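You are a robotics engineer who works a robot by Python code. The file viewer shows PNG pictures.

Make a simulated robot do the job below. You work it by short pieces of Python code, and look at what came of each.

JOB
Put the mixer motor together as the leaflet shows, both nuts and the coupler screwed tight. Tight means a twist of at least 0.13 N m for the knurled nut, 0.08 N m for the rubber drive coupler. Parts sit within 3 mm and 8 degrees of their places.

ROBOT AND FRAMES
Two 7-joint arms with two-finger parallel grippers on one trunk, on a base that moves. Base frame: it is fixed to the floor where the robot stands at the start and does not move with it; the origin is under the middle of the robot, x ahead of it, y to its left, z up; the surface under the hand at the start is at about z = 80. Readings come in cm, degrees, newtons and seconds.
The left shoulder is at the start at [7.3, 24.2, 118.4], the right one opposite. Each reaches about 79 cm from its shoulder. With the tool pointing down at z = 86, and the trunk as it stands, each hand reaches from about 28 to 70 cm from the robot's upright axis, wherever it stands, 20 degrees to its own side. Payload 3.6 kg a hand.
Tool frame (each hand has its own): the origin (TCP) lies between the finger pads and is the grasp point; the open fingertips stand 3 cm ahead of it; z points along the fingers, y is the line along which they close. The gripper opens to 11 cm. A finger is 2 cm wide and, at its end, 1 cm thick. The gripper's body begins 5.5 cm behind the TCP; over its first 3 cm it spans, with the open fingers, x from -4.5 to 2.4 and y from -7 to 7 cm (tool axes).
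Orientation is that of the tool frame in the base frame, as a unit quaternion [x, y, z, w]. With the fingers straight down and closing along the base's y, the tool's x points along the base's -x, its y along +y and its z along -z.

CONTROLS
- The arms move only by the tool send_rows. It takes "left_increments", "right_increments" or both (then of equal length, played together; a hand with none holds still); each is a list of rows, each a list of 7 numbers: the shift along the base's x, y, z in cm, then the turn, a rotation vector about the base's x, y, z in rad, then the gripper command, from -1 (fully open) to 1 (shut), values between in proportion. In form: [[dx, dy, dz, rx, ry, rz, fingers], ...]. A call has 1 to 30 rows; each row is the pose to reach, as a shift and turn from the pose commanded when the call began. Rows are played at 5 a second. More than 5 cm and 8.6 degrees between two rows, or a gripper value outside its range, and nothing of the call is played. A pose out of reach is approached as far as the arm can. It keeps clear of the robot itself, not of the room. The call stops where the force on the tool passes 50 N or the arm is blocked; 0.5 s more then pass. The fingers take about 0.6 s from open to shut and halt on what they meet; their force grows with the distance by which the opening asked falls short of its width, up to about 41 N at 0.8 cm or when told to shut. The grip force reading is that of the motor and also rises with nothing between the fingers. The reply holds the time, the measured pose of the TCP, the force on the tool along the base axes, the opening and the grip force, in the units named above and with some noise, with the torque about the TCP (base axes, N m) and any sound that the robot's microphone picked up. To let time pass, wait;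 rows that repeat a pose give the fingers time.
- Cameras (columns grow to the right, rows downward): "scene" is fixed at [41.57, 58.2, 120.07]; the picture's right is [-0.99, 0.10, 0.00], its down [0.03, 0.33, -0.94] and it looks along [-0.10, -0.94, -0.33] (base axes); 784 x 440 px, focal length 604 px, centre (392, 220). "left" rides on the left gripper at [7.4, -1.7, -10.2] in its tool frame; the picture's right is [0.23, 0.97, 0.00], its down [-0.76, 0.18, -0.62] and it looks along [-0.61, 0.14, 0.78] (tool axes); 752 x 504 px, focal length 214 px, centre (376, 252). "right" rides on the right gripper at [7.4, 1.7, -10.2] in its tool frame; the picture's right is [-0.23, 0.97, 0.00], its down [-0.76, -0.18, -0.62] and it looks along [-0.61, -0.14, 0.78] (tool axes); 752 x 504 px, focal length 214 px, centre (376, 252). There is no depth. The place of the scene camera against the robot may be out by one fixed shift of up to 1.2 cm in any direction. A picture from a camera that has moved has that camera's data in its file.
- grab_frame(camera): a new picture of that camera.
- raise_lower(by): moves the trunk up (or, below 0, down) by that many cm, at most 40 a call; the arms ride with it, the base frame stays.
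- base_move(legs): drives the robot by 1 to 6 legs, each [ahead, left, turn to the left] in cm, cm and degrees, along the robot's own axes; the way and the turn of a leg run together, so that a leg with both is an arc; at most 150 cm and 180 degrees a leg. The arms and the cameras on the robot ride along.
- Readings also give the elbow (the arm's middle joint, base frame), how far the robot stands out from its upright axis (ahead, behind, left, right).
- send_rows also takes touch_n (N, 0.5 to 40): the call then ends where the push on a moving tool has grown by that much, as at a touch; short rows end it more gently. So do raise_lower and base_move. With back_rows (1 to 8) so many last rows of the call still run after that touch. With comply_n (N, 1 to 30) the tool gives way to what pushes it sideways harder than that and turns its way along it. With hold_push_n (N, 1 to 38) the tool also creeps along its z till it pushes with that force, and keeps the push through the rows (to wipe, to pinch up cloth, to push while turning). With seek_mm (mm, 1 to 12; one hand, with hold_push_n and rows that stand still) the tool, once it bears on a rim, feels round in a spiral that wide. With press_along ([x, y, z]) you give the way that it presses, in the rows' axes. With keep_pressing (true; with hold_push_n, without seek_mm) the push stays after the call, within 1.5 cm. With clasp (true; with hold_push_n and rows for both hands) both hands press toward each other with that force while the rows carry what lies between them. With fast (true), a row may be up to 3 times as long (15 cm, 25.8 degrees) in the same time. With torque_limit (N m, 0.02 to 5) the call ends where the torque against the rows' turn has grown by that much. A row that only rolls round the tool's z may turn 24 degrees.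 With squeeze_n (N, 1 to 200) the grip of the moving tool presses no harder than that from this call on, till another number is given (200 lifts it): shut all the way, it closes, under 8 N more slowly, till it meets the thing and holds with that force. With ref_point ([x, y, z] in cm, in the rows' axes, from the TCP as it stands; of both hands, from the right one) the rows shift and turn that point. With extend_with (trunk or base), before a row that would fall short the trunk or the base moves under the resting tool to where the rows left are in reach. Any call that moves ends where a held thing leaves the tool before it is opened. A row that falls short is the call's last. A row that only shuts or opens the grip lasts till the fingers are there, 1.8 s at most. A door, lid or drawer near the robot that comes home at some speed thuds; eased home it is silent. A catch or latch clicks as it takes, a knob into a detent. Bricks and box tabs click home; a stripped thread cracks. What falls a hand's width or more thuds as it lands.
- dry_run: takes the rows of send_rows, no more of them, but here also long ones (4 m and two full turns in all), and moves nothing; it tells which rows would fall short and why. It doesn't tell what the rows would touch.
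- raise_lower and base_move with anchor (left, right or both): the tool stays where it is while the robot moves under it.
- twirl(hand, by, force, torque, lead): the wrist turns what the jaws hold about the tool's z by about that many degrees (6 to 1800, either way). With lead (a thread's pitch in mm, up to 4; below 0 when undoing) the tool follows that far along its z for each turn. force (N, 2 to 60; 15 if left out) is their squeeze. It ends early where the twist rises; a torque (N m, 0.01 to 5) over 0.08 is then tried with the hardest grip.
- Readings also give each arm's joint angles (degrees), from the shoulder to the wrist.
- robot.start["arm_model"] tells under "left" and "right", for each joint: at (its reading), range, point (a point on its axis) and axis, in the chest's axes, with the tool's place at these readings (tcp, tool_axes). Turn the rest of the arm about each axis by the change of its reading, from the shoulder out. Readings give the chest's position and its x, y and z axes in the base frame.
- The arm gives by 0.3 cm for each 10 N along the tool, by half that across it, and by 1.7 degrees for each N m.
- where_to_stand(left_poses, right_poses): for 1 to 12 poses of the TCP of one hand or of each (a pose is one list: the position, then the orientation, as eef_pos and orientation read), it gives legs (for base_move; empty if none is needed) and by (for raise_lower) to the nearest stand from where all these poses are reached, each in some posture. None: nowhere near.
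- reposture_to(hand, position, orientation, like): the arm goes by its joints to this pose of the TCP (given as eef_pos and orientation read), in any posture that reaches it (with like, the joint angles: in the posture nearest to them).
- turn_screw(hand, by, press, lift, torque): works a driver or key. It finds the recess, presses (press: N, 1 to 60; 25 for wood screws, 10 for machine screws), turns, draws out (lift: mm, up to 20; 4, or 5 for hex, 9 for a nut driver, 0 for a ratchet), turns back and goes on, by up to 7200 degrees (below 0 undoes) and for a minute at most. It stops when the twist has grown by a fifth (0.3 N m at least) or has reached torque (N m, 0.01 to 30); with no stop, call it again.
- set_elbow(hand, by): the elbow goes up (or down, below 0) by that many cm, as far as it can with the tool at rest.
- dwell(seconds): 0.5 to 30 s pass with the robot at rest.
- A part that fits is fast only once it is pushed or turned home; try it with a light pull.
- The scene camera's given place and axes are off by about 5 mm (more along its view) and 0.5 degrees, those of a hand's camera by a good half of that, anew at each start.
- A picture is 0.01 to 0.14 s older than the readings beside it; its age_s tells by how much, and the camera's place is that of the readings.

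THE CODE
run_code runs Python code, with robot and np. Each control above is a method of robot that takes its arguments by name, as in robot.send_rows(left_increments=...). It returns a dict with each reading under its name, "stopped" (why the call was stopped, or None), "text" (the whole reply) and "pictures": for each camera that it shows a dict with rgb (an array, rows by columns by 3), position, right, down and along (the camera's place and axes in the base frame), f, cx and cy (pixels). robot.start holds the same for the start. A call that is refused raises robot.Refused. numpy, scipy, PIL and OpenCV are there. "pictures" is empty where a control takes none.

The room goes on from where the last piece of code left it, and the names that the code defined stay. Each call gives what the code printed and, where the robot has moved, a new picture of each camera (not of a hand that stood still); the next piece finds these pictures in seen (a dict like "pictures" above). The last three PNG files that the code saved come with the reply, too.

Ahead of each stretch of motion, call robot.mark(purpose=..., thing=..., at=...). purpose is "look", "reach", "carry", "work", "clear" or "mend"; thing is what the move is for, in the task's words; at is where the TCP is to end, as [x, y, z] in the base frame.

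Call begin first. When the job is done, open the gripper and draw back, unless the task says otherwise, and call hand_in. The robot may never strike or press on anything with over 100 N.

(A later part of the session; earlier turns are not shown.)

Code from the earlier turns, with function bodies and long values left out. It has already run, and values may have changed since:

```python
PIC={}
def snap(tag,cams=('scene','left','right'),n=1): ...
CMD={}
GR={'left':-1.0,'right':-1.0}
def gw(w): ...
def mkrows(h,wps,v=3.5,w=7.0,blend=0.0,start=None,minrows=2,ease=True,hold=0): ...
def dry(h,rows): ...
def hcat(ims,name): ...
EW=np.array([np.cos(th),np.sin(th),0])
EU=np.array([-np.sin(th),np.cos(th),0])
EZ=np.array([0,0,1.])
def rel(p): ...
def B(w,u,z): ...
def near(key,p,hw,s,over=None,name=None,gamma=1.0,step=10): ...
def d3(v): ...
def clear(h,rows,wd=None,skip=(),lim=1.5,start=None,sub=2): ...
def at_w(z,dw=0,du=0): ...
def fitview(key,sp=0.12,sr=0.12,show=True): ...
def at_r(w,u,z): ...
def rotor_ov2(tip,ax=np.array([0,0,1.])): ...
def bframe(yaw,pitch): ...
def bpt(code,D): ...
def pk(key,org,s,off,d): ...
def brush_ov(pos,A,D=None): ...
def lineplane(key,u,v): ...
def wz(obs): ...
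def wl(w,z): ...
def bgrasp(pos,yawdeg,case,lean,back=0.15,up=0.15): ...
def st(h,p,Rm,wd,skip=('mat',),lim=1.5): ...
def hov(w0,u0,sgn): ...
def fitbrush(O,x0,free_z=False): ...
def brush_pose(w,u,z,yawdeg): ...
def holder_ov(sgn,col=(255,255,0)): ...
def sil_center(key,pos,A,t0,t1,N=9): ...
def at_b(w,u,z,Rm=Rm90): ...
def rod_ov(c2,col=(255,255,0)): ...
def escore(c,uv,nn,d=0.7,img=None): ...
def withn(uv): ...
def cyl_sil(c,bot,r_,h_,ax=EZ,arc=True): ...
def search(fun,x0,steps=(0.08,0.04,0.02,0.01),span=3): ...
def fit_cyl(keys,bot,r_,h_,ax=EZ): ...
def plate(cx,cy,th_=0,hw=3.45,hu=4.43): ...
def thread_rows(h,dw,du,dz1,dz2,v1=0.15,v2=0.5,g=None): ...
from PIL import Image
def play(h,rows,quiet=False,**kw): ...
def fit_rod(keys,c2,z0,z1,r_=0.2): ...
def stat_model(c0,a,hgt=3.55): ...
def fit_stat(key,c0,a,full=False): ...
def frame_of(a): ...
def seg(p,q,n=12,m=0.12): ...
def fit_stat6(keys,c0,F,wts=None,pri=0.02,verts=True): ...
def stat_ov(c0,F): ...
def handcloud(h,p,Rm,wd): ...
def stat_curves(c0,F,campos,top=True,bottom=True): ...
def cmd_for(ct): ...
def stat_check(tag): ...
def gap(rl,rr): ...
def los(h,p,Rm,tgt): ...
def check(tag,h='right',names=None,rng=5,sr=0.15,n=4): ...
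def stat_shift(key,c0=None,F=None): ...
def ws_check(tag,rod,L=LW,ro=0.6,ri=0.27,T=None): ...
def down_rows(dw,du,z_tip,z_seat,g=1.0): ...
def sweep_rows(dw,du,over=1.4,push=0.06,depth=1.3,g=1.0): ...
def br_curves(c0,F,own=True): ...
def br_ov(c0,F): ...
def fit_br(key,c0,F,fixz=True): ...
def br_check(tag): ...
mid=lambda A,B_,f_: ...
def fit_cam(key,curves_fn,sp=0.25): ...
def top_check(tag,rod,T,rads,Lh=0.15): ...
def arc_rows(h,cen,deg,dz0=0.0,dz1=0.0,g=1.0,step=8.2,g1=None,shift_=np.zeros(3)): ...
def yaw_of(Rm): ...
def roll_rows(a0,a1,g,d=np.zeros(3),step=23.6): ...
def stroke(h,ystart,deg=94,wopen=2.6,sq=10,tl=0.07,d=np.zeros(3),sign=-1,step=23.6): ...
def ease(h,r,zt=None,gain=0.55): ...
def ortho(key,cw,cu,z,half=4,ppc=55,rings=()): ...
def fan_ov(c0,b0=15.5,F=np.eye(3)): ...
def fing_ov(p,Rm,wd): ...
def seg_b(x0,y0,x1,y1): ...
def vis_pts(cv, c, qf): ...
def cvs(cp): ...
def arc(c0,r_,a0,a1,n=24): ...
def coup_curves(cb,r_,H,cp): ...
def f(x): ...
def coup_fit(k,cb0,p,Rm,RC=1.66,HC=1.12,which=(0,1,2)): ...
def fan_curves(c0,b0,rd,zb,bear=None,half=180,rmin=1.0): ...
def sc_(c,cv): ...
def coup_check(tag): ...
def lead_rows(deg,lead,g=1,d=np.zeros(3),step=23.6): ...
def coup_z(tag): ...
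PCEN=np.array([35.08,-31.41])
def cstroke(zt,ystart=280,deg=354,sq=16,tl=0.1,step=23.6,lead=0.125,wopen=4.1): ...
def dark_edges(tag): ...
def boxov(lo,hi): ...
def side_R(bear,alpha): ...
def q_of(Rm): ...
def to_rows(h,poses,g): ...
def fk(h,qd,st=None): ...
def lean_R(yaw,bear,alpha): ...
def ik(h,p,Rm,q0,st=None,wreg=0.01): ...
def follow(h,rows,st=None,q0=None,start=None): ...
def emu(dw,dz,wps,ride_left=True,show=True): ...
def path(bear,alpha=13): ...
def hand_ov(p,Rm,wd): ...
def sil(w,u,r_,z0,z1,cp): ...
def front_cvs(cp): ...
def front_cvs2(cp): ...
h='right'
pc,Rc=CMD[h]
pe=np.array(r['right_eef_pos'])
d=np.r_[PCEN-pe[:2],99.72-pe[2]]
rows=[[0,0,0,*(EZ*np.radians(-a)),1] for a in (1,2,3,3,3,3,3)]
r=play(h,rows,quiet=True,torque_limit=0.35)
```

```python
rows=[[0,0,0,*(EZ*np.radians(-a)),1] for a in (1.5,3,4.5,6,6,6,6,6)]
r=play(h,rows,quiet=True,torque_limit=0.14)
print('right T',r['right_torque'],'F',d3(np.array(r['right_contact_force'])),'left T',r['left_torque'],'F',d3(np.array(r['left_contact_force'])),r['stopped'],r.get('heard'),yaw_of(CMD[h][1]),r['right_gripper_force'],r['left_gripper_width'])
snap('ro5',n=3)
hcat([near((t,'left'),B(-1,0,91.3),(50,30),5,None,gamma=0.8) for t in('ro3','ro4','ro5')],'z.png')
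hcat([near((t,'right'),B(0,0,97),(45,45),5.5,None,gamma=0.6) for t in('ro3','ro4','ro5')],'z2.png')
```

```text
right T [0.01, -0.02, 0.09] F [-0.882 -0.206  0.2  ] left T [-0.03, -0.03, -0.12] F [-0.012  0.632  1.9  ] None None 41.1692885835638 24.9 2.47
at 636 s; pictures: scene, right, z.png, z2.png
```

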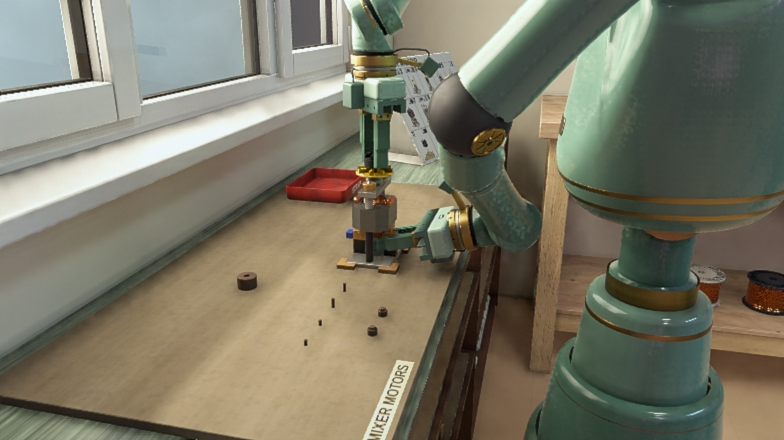

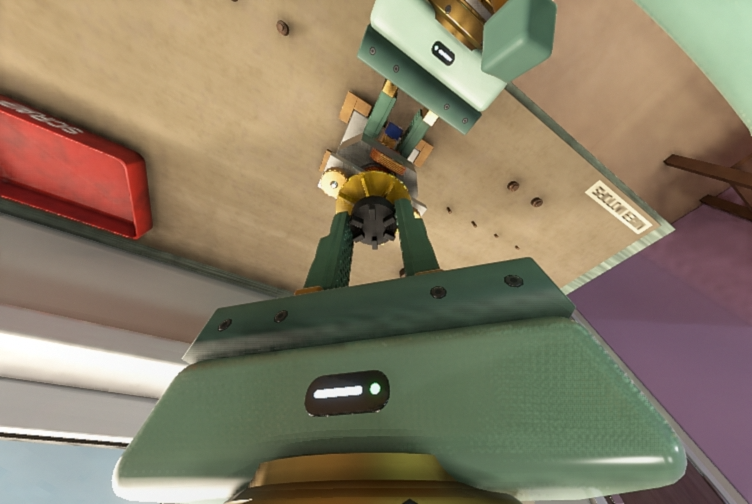

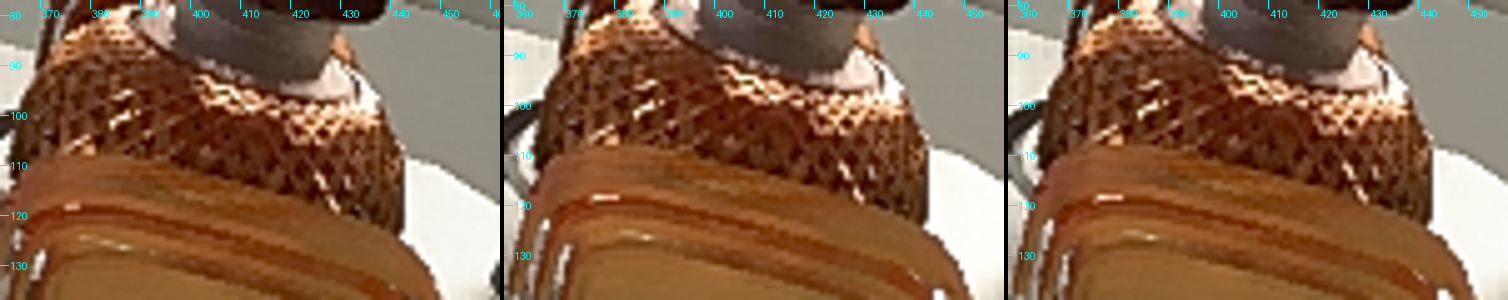

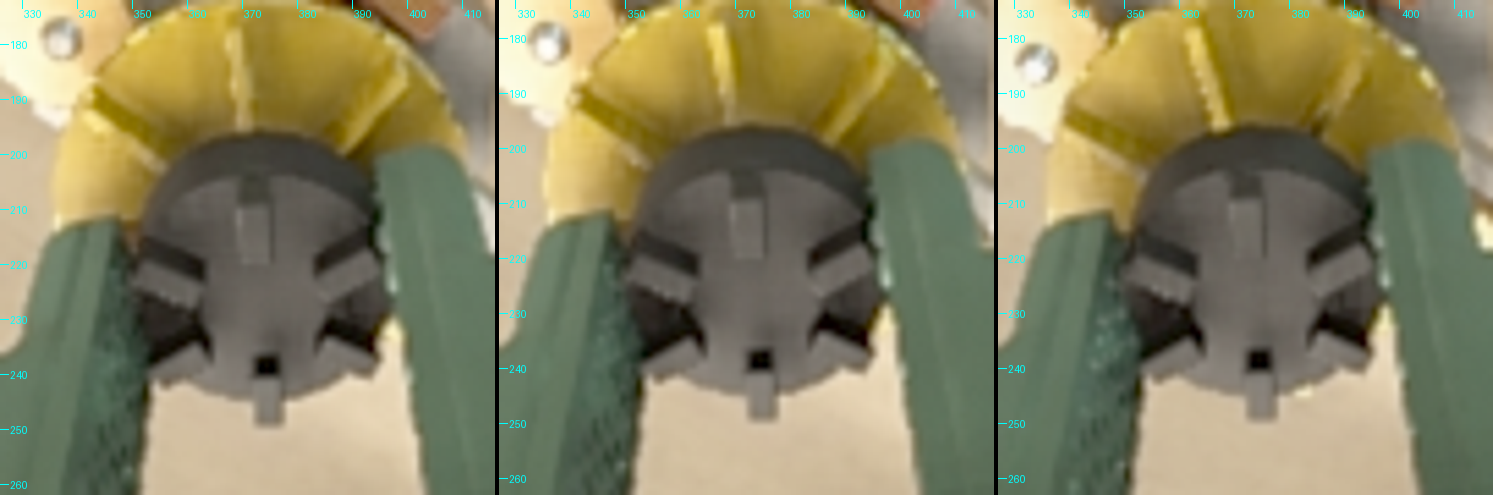

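```python
rows=[[0,0,0,*(EZ*np.radians(-a)),1] for a in (1.5,3.5,5.5,7.5,9,9,9,9,9,9)]
r=play(h,rows,quiet=True,torque_limit=0.12)
print('right T',r['right_torque'],'F',d3(np.array(r['right_contact_force'])),'left T',r['left_torque'],'F',d3(np.array(r['left_contact_force'])),r['stopped'],r.get('heard'),yaw_of(CMD[h][1]),r['right_gripper_force'],r['left_gripper_width'])
snap('ro6',n=3)
hcat([near((t,'left'),B(-1,0,91.3),(50,30),7,None,gamma=0.8) for t in('ro5','ro6')],'z.png')
hcat([near((t,'right'),B(0,0,97),(45,45),5.5,None,gamma=0.6) for t in('ro5','ro6')],'z2.png')
```

```text
right T [-0.05, 0.01, -0.09] F [-1.22 -0.75  1.2 ] left T [0.02, 0.02, 0.1] F [0.986 1.41  1.   ] stopped in row 4 (right hand): the torque grew by the amount asked; the commanded pose is now the measured one None 36.987952087054055 23.9 2.47
at 637 s; pictures: scene, right, z.png, z2.png
```

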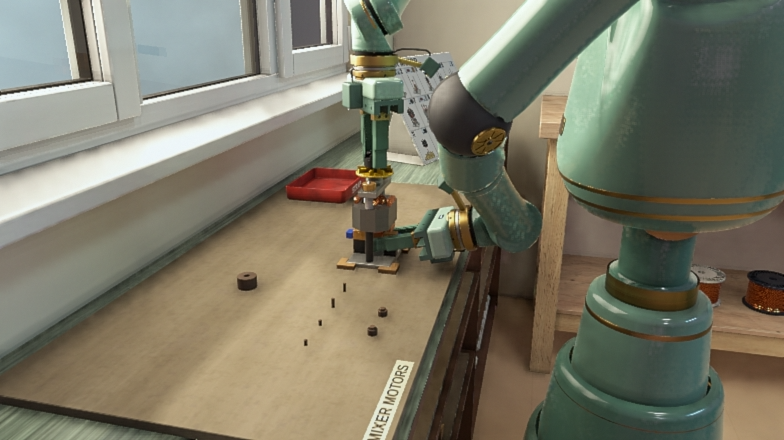

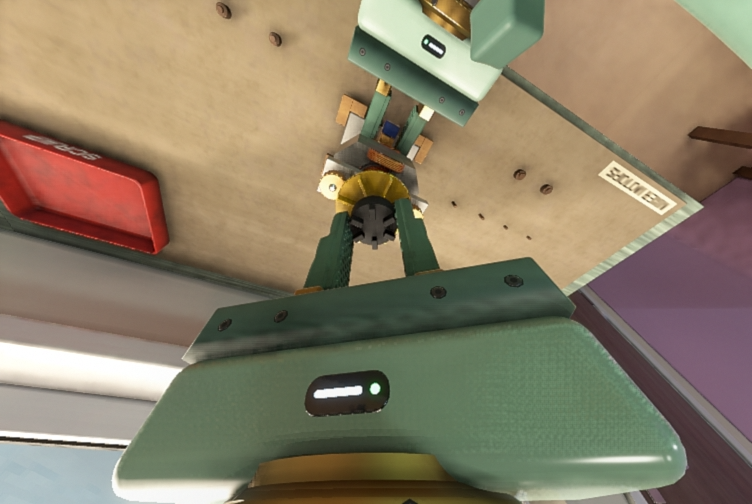

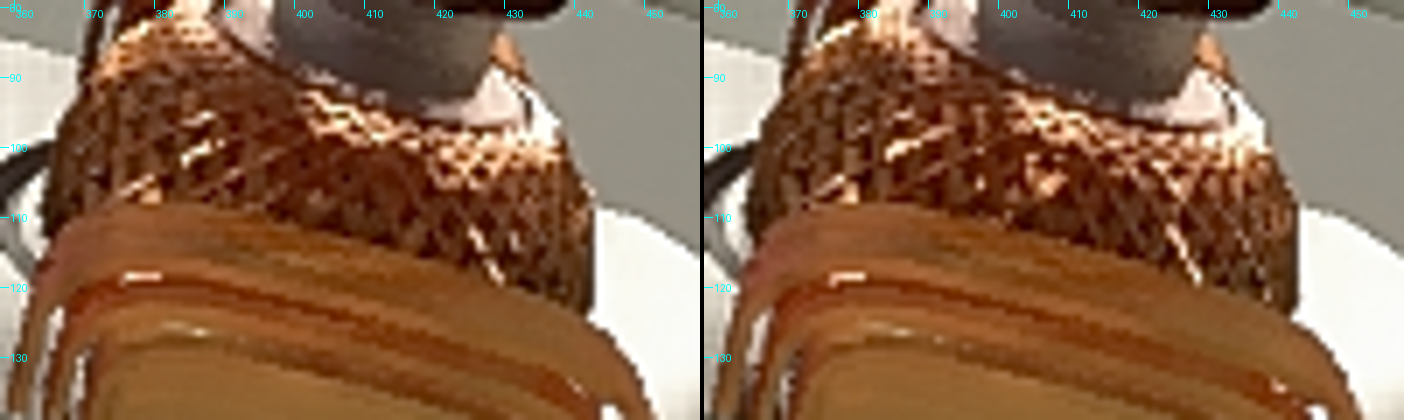

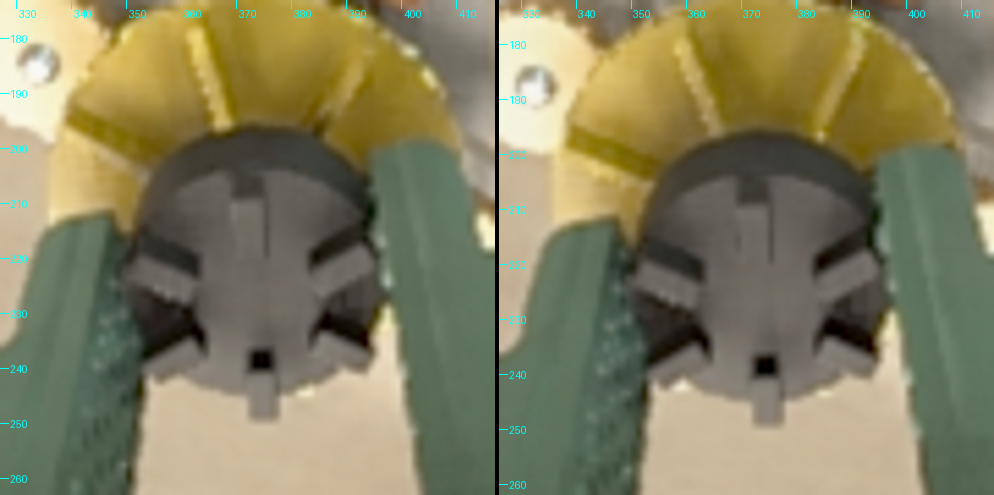

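```python
rows=[[0,0,0,*(EZ*np.radians(-a)),1] for a in (1,2,3,4,5,6,7,7,7,7,7,7,7)]
r=play(h,rows,quiet=True,torque_limit=0.42)
print('right T',r['right_torque'],'F',d3(np.array(r['right_contact_force'])),'left T',r['left_torque'],'F',d3(np.array(r['left_contact_force'])),r['stopped'],r.get('heard'),yaw_of(CMD[h][1]),r['right_gripper_force'],r['left_gripper_width'])
print([l for l in r['text'].split('\n') if 'mean' in l or 'heard' in l or 'sound' in l])
snap('ro7',n=3)
hcat([near((t,'left'),B(-1,0,91.3),(50,30),7,None,gamma=0.8) for t in('ro6','ro7')],'z.png')
hcat([near((t,'right'),B(0,0,97),(45,45),5.5,None,gamma=0.6) for t in('ro6','ro7')],'z2.png')
```

```text
right T [-0.01, -0.04, 0.31] F [-1.347 -0.689  1.3  ] left T [-0.03, -0.04, -0.25] F [1.302 1.416 1.9  ] None None 29.987952087054055 24.9 2.47
['left_mean force: [1.18, 1.45, 1.85]', 'right_mean force: [-1.2, -0.46, 1.0]']
at 640 s; pictures: scene, right, z.png, z2.png
```

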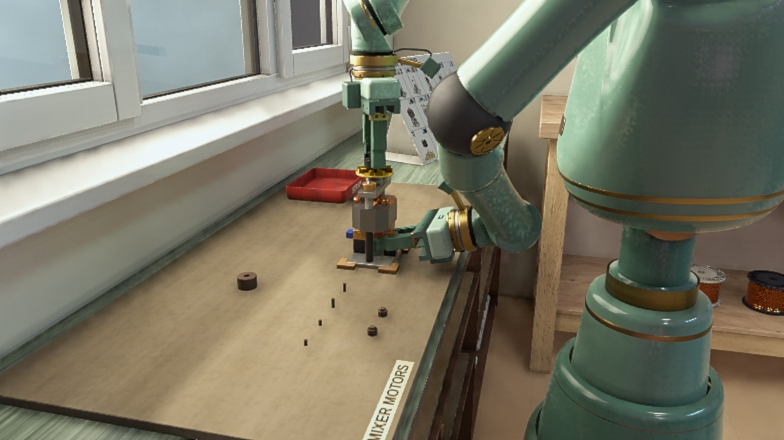

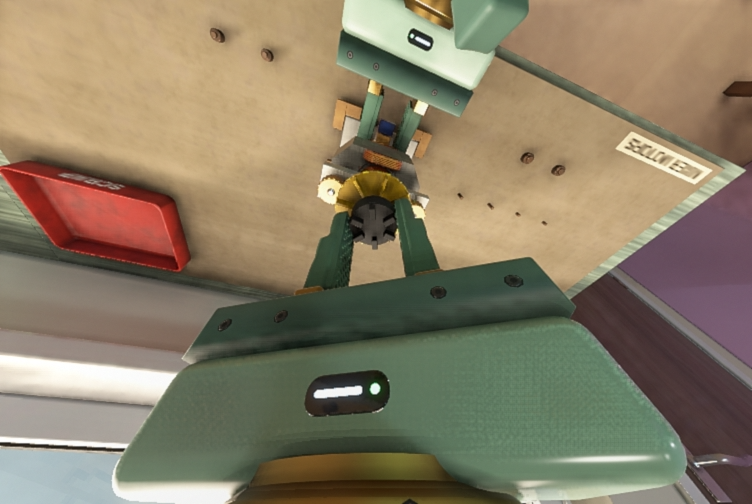

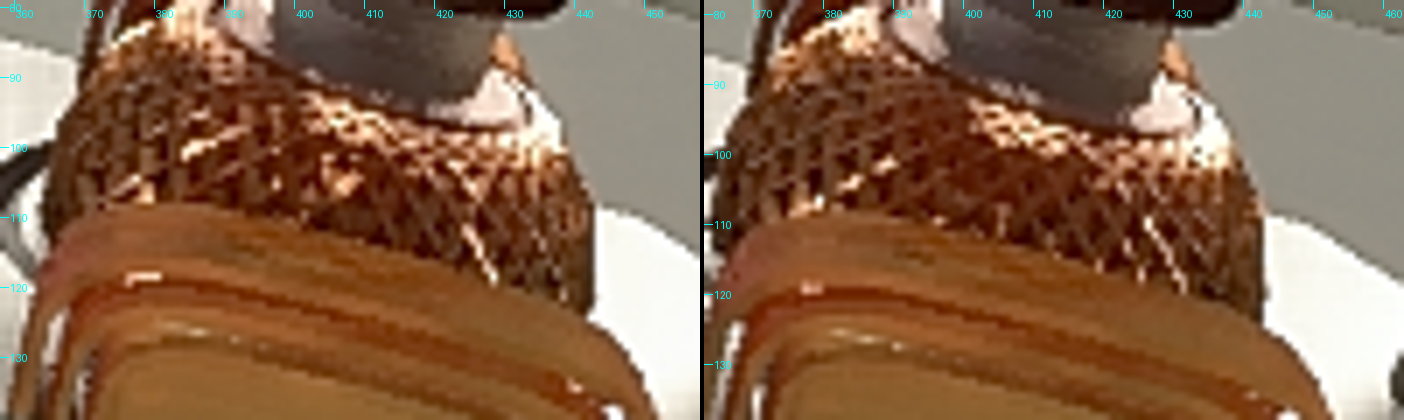

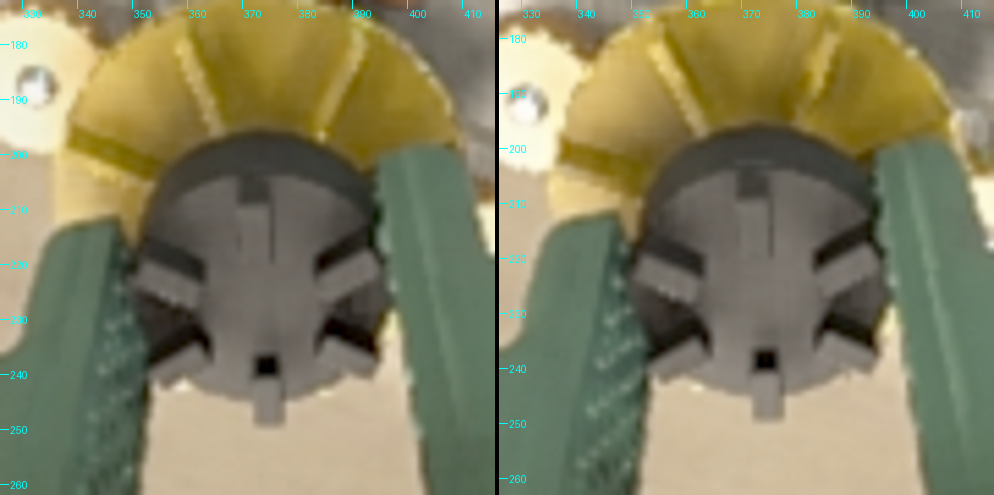

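```python
h='right'; p0,R0=CMD[h]; g=gw(5.5)
pEnd=p0+EZ*7-EU*13+EW*1
robot.mark(purpose='clear',thing='rubber drive coupler',at=pEnd.tolist())
GRs=GR[h]; GR[h]=g
rows=np.vstack([[[0,0,0,0,0,0,g]],mkrows(h,[(p0+EZ*4.0,R0,g),(pEnd,R0,g)],v=2.2,blend=0.9)]); print(clear(h,rows[1:],lim=1.2),dry(h,rows)); GR[h]=GRs
r=play(h,rows); print(r.get('heard'),'left T',r['left_torque'],d3(np.array(r['left_contact_force'])))
snap('ro8',n=3)
hcat([near(('ro8','scene'),B(0,0,90),(40,65),7,None,gamma=0.8)],'z.png')
```

```text
[(0.37, ('fanP', 'tip'), 0.0), (1.03, ('coupP', 'tip'), 0.0)] every row is in reach
t=643.2 right pos [31.68, -44.15, 106.69] F [-0.1, -0.7, 0.3] T [0.03, 0.02, -0.01] w 5.50 gf 0.0 | stopped: None | right joints allow a turn about the tool's z of: [120.0, -270.0]
None left T [-0.01, -0.1, 0.01] [-0.428  0.909  1.7  ]
at 643 s; pictures: scene, right, z.png
```

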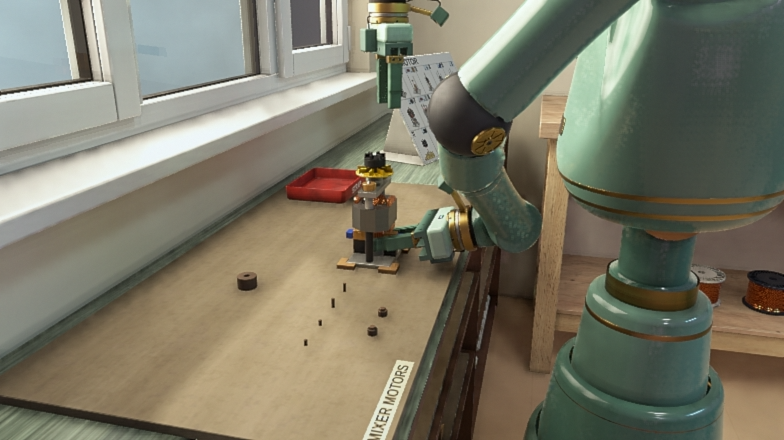

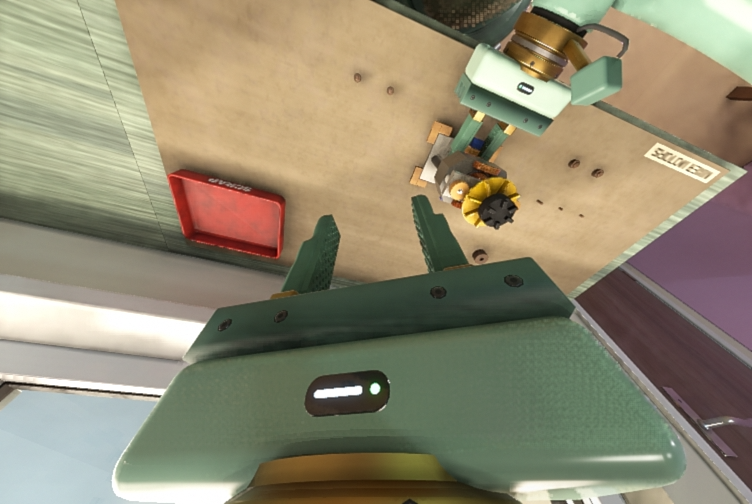

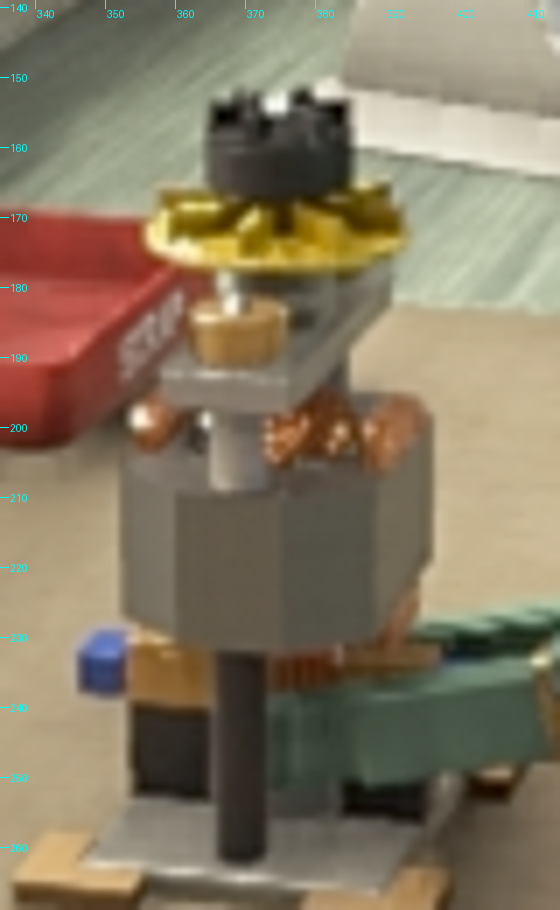

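```python
h='left'; p0,R0=CMD[h]; g=gw(2.8); d=0.05*EU+0.03*EZ; ax=-R0[:,2]
pEndL=p0+ax*7.5+EZ*5+EU*9-EW*1.5
robot.mark(purpose='clear',thing='rotor',at=pEndL.tolist())
r=play(h,[[*d,0,0,0,g],[*d,0,0,0,g]]); print(d3(np.array(r['left_contact_force'])))
rows=np.array([[*(ax*s),0,0,0,g] for s in [0.2]+list(np.arange(0.6,7.01,0.49))])
r=play(h,rows,touch_n=4); print(r.get('heard'))
snap('fin0',n=4)
```

```text
t=643.8 left pos [32.81, -30.63, 84.77] F [-0.2, -0.6, 0.0] T [0.0, 0.01, 0.0] w 2.85 gf 0.1 | stopped: None | left joints allow a turn about the tool's z of: [170.0, -230.0]
[ 0.012 -0.632  0.   ]
t=647.2 left pos [26.34, -28.43, 86.41] F [0.2, 0.4, 0.2] T [0.04, 0.01, -0.01] w 2.85 gf 0.0 | stopped: None | left joints allow a turn about the tool's z of: [190.0, -230.0]
None
at 647 s; pictures: scene, left
```

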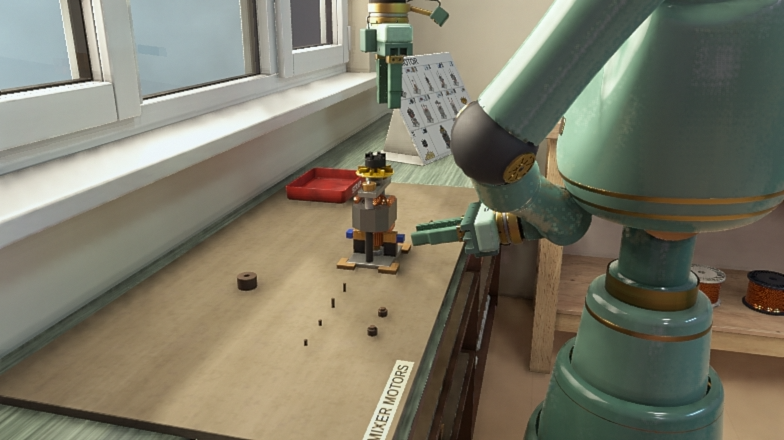

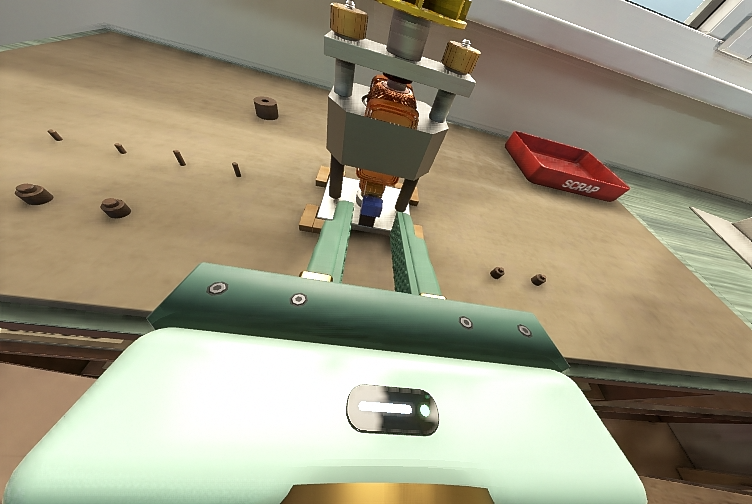

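```python
k=('fin0','left')
hcat([near(k,B(0,0,93.2),(95,55),7,None,gamma=0.9)],'z.png')
hcat([near((t,'scene'),B(0,0,89.5),(38,62),7,None,gamma=0.8) for t in('cp9','fin0')]+[near(('fin0','right'),B(0,0,90),(62,62),7,None,gamma=0.8)],'z2.png')
p0,R0=CMD[h]; g=gw(6)
wps=[(B(-10,4,88.5),lean_R(-180,0,20),gw(4)),(B(-8,11,93),lean_R(-180,0,38),g),(B(-5,17,97),lean_R(-180,0,55),g)]
rows=mkrows(h,wps,v=2.5,w=7,blend=1.2); print(len(rows),dry(h,rows),clear(h,rows,lim=2.5),gap(rows,np.array([[0,0,0,0,0,0,GR['right']]])))
```

```text
11 every row is in reach [(1.75, ('capN', 'tip'), 0.0)] [18.3, 18.0, 17.5, 17.0, 16.8, 16.8, 17.2, 17.7, 17.9, 18.0, 18.0]
at 647 s; pictures: scene, z.png, z2.png
```

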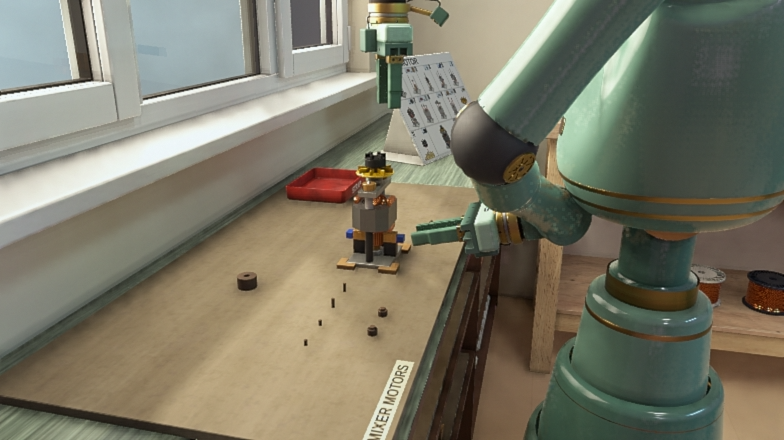

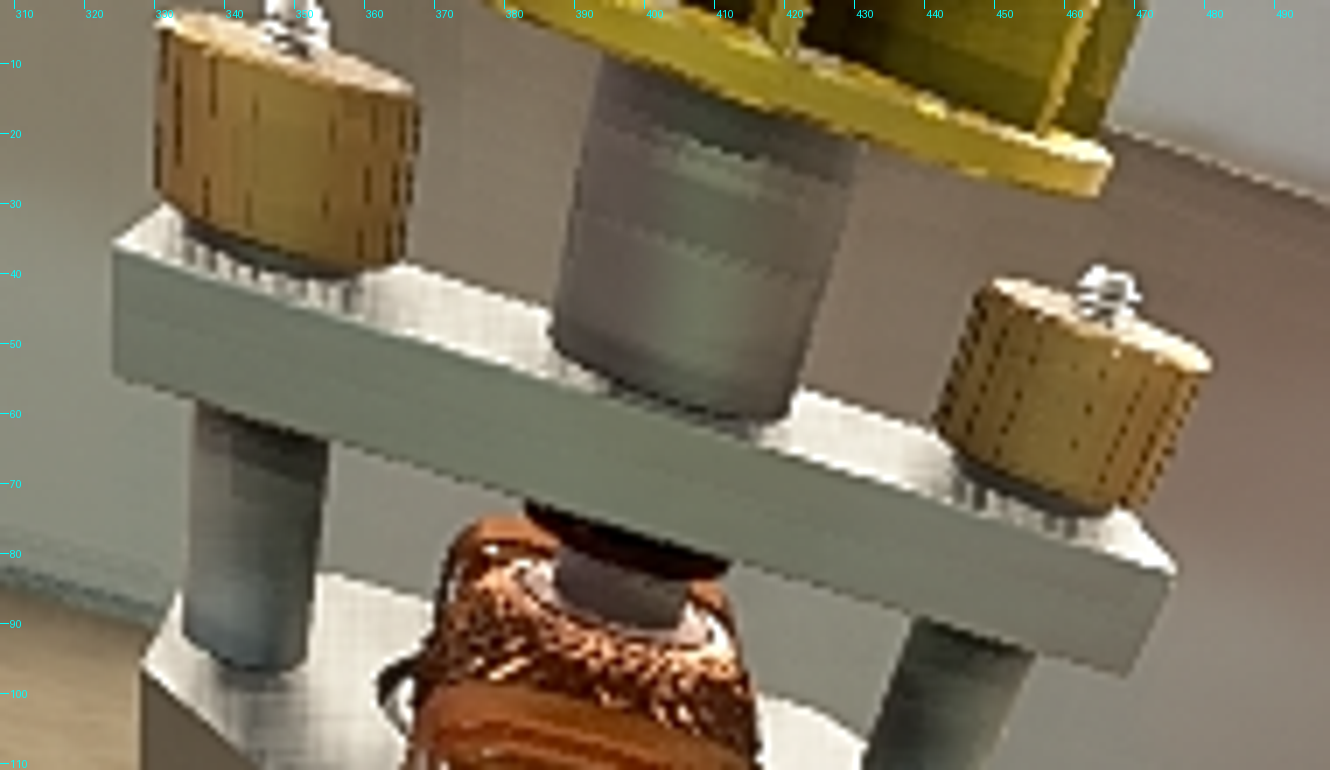

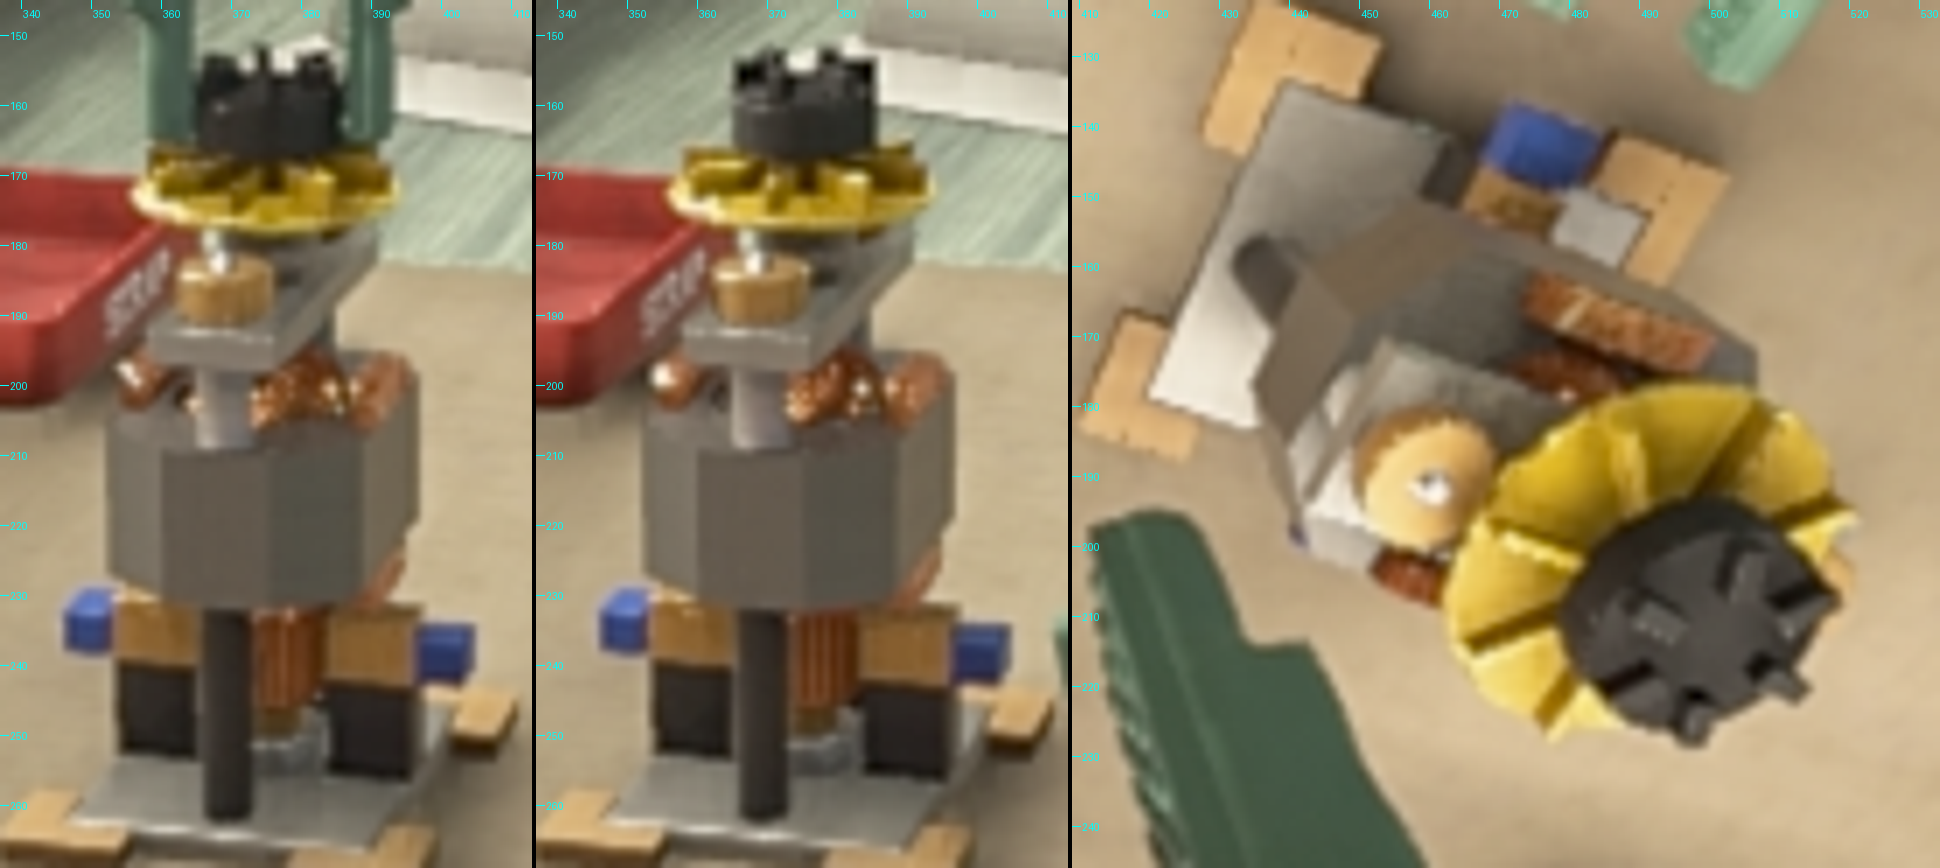

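```python
robot.mark(purpose='clear',thing='mixer motor',at=wps[-1][0].tolist())
r=play(h,rows); print(r.get('heard'),r['right_gripper_width'])
snap('fin1',n=4)
a=Image.fromarray(PIC['start','scene']['rgb']).crop((220,40,520,400)).resize((750,900),Image.BICUBIC); b=Image.fromarray(PIC['fin1','scene']['rgb']).crop((220,40,520,400)).resize((750,900),Image.BICUBIC)
hcat([a,b],'z.png')
```

```text
t=649.9 left pos [36.12, -13.95, 96.93] F [0.4, -0.5, 0.5] T [0.01, 0.01, 0.01] w 6.04 gf 0.0 | stopped: None | left joints allow a turn about the tool's z of: [150.0, -310.0]
None 5.5
at 650 s; pictures: scene, left, z.png
```

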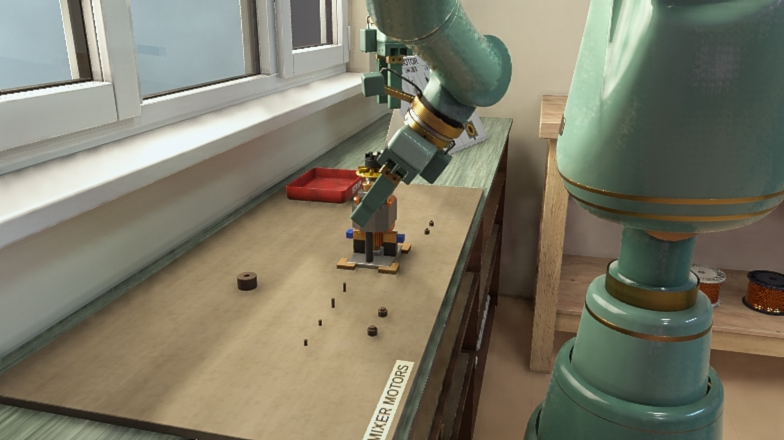

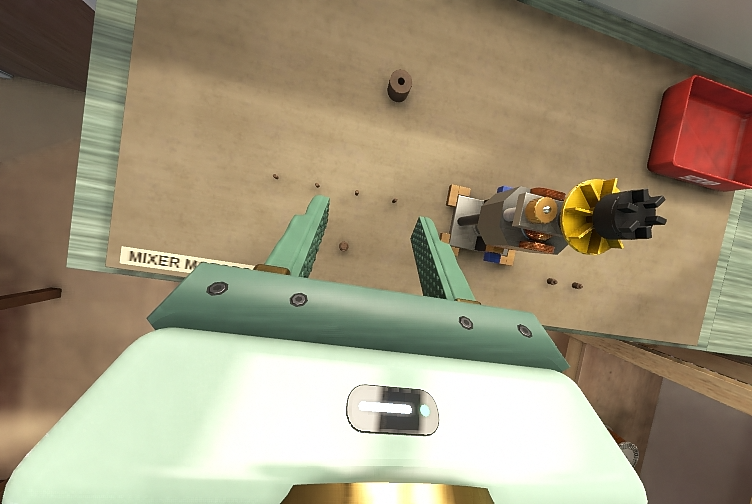

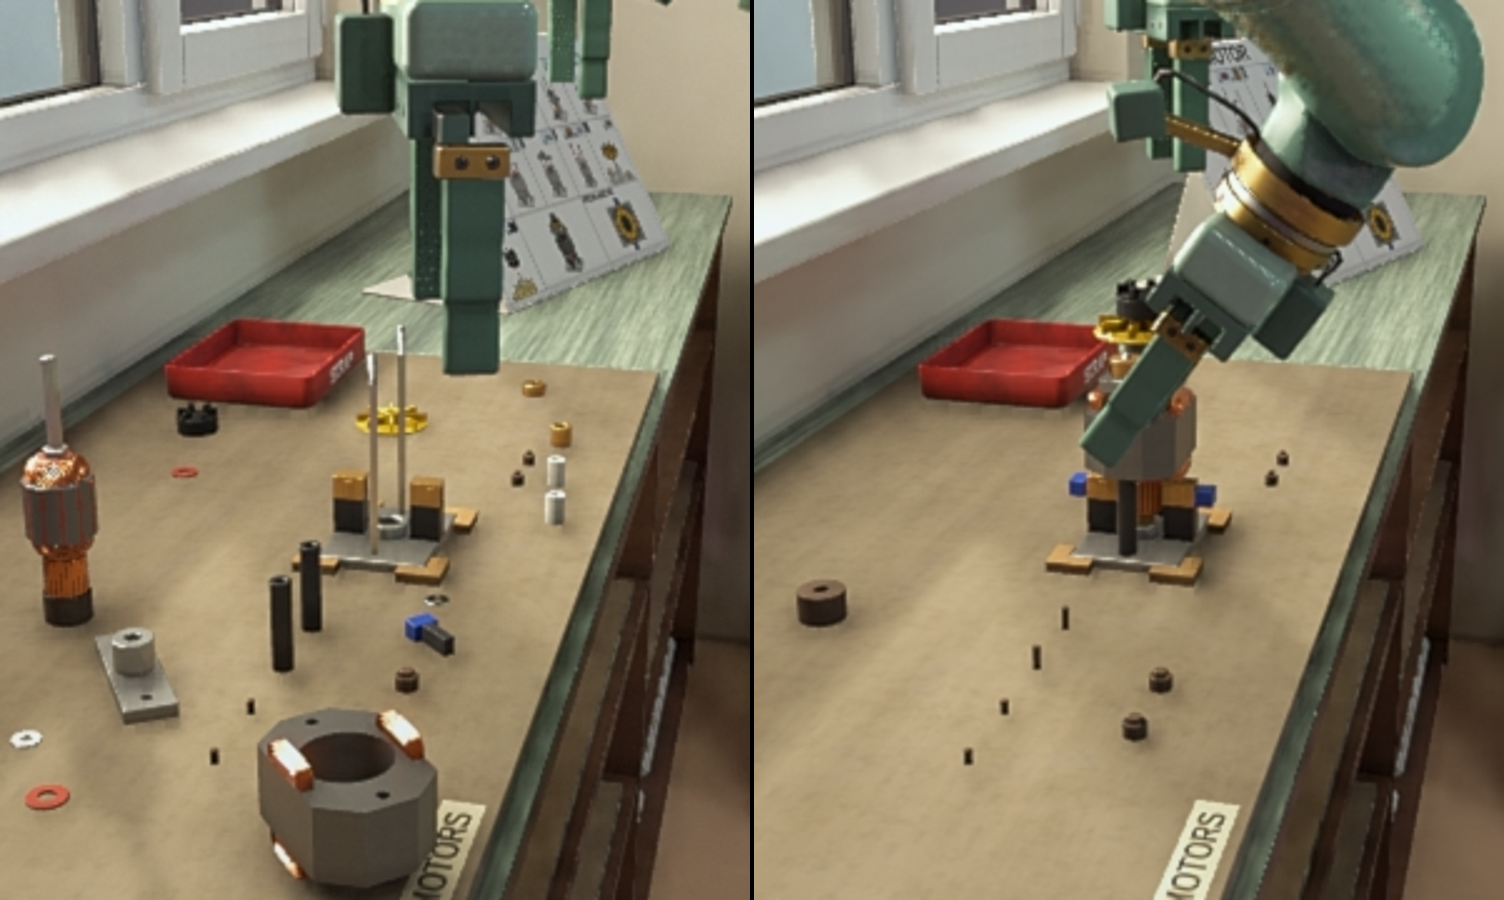

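Request:
hand_in()

```text
Handed in.
```

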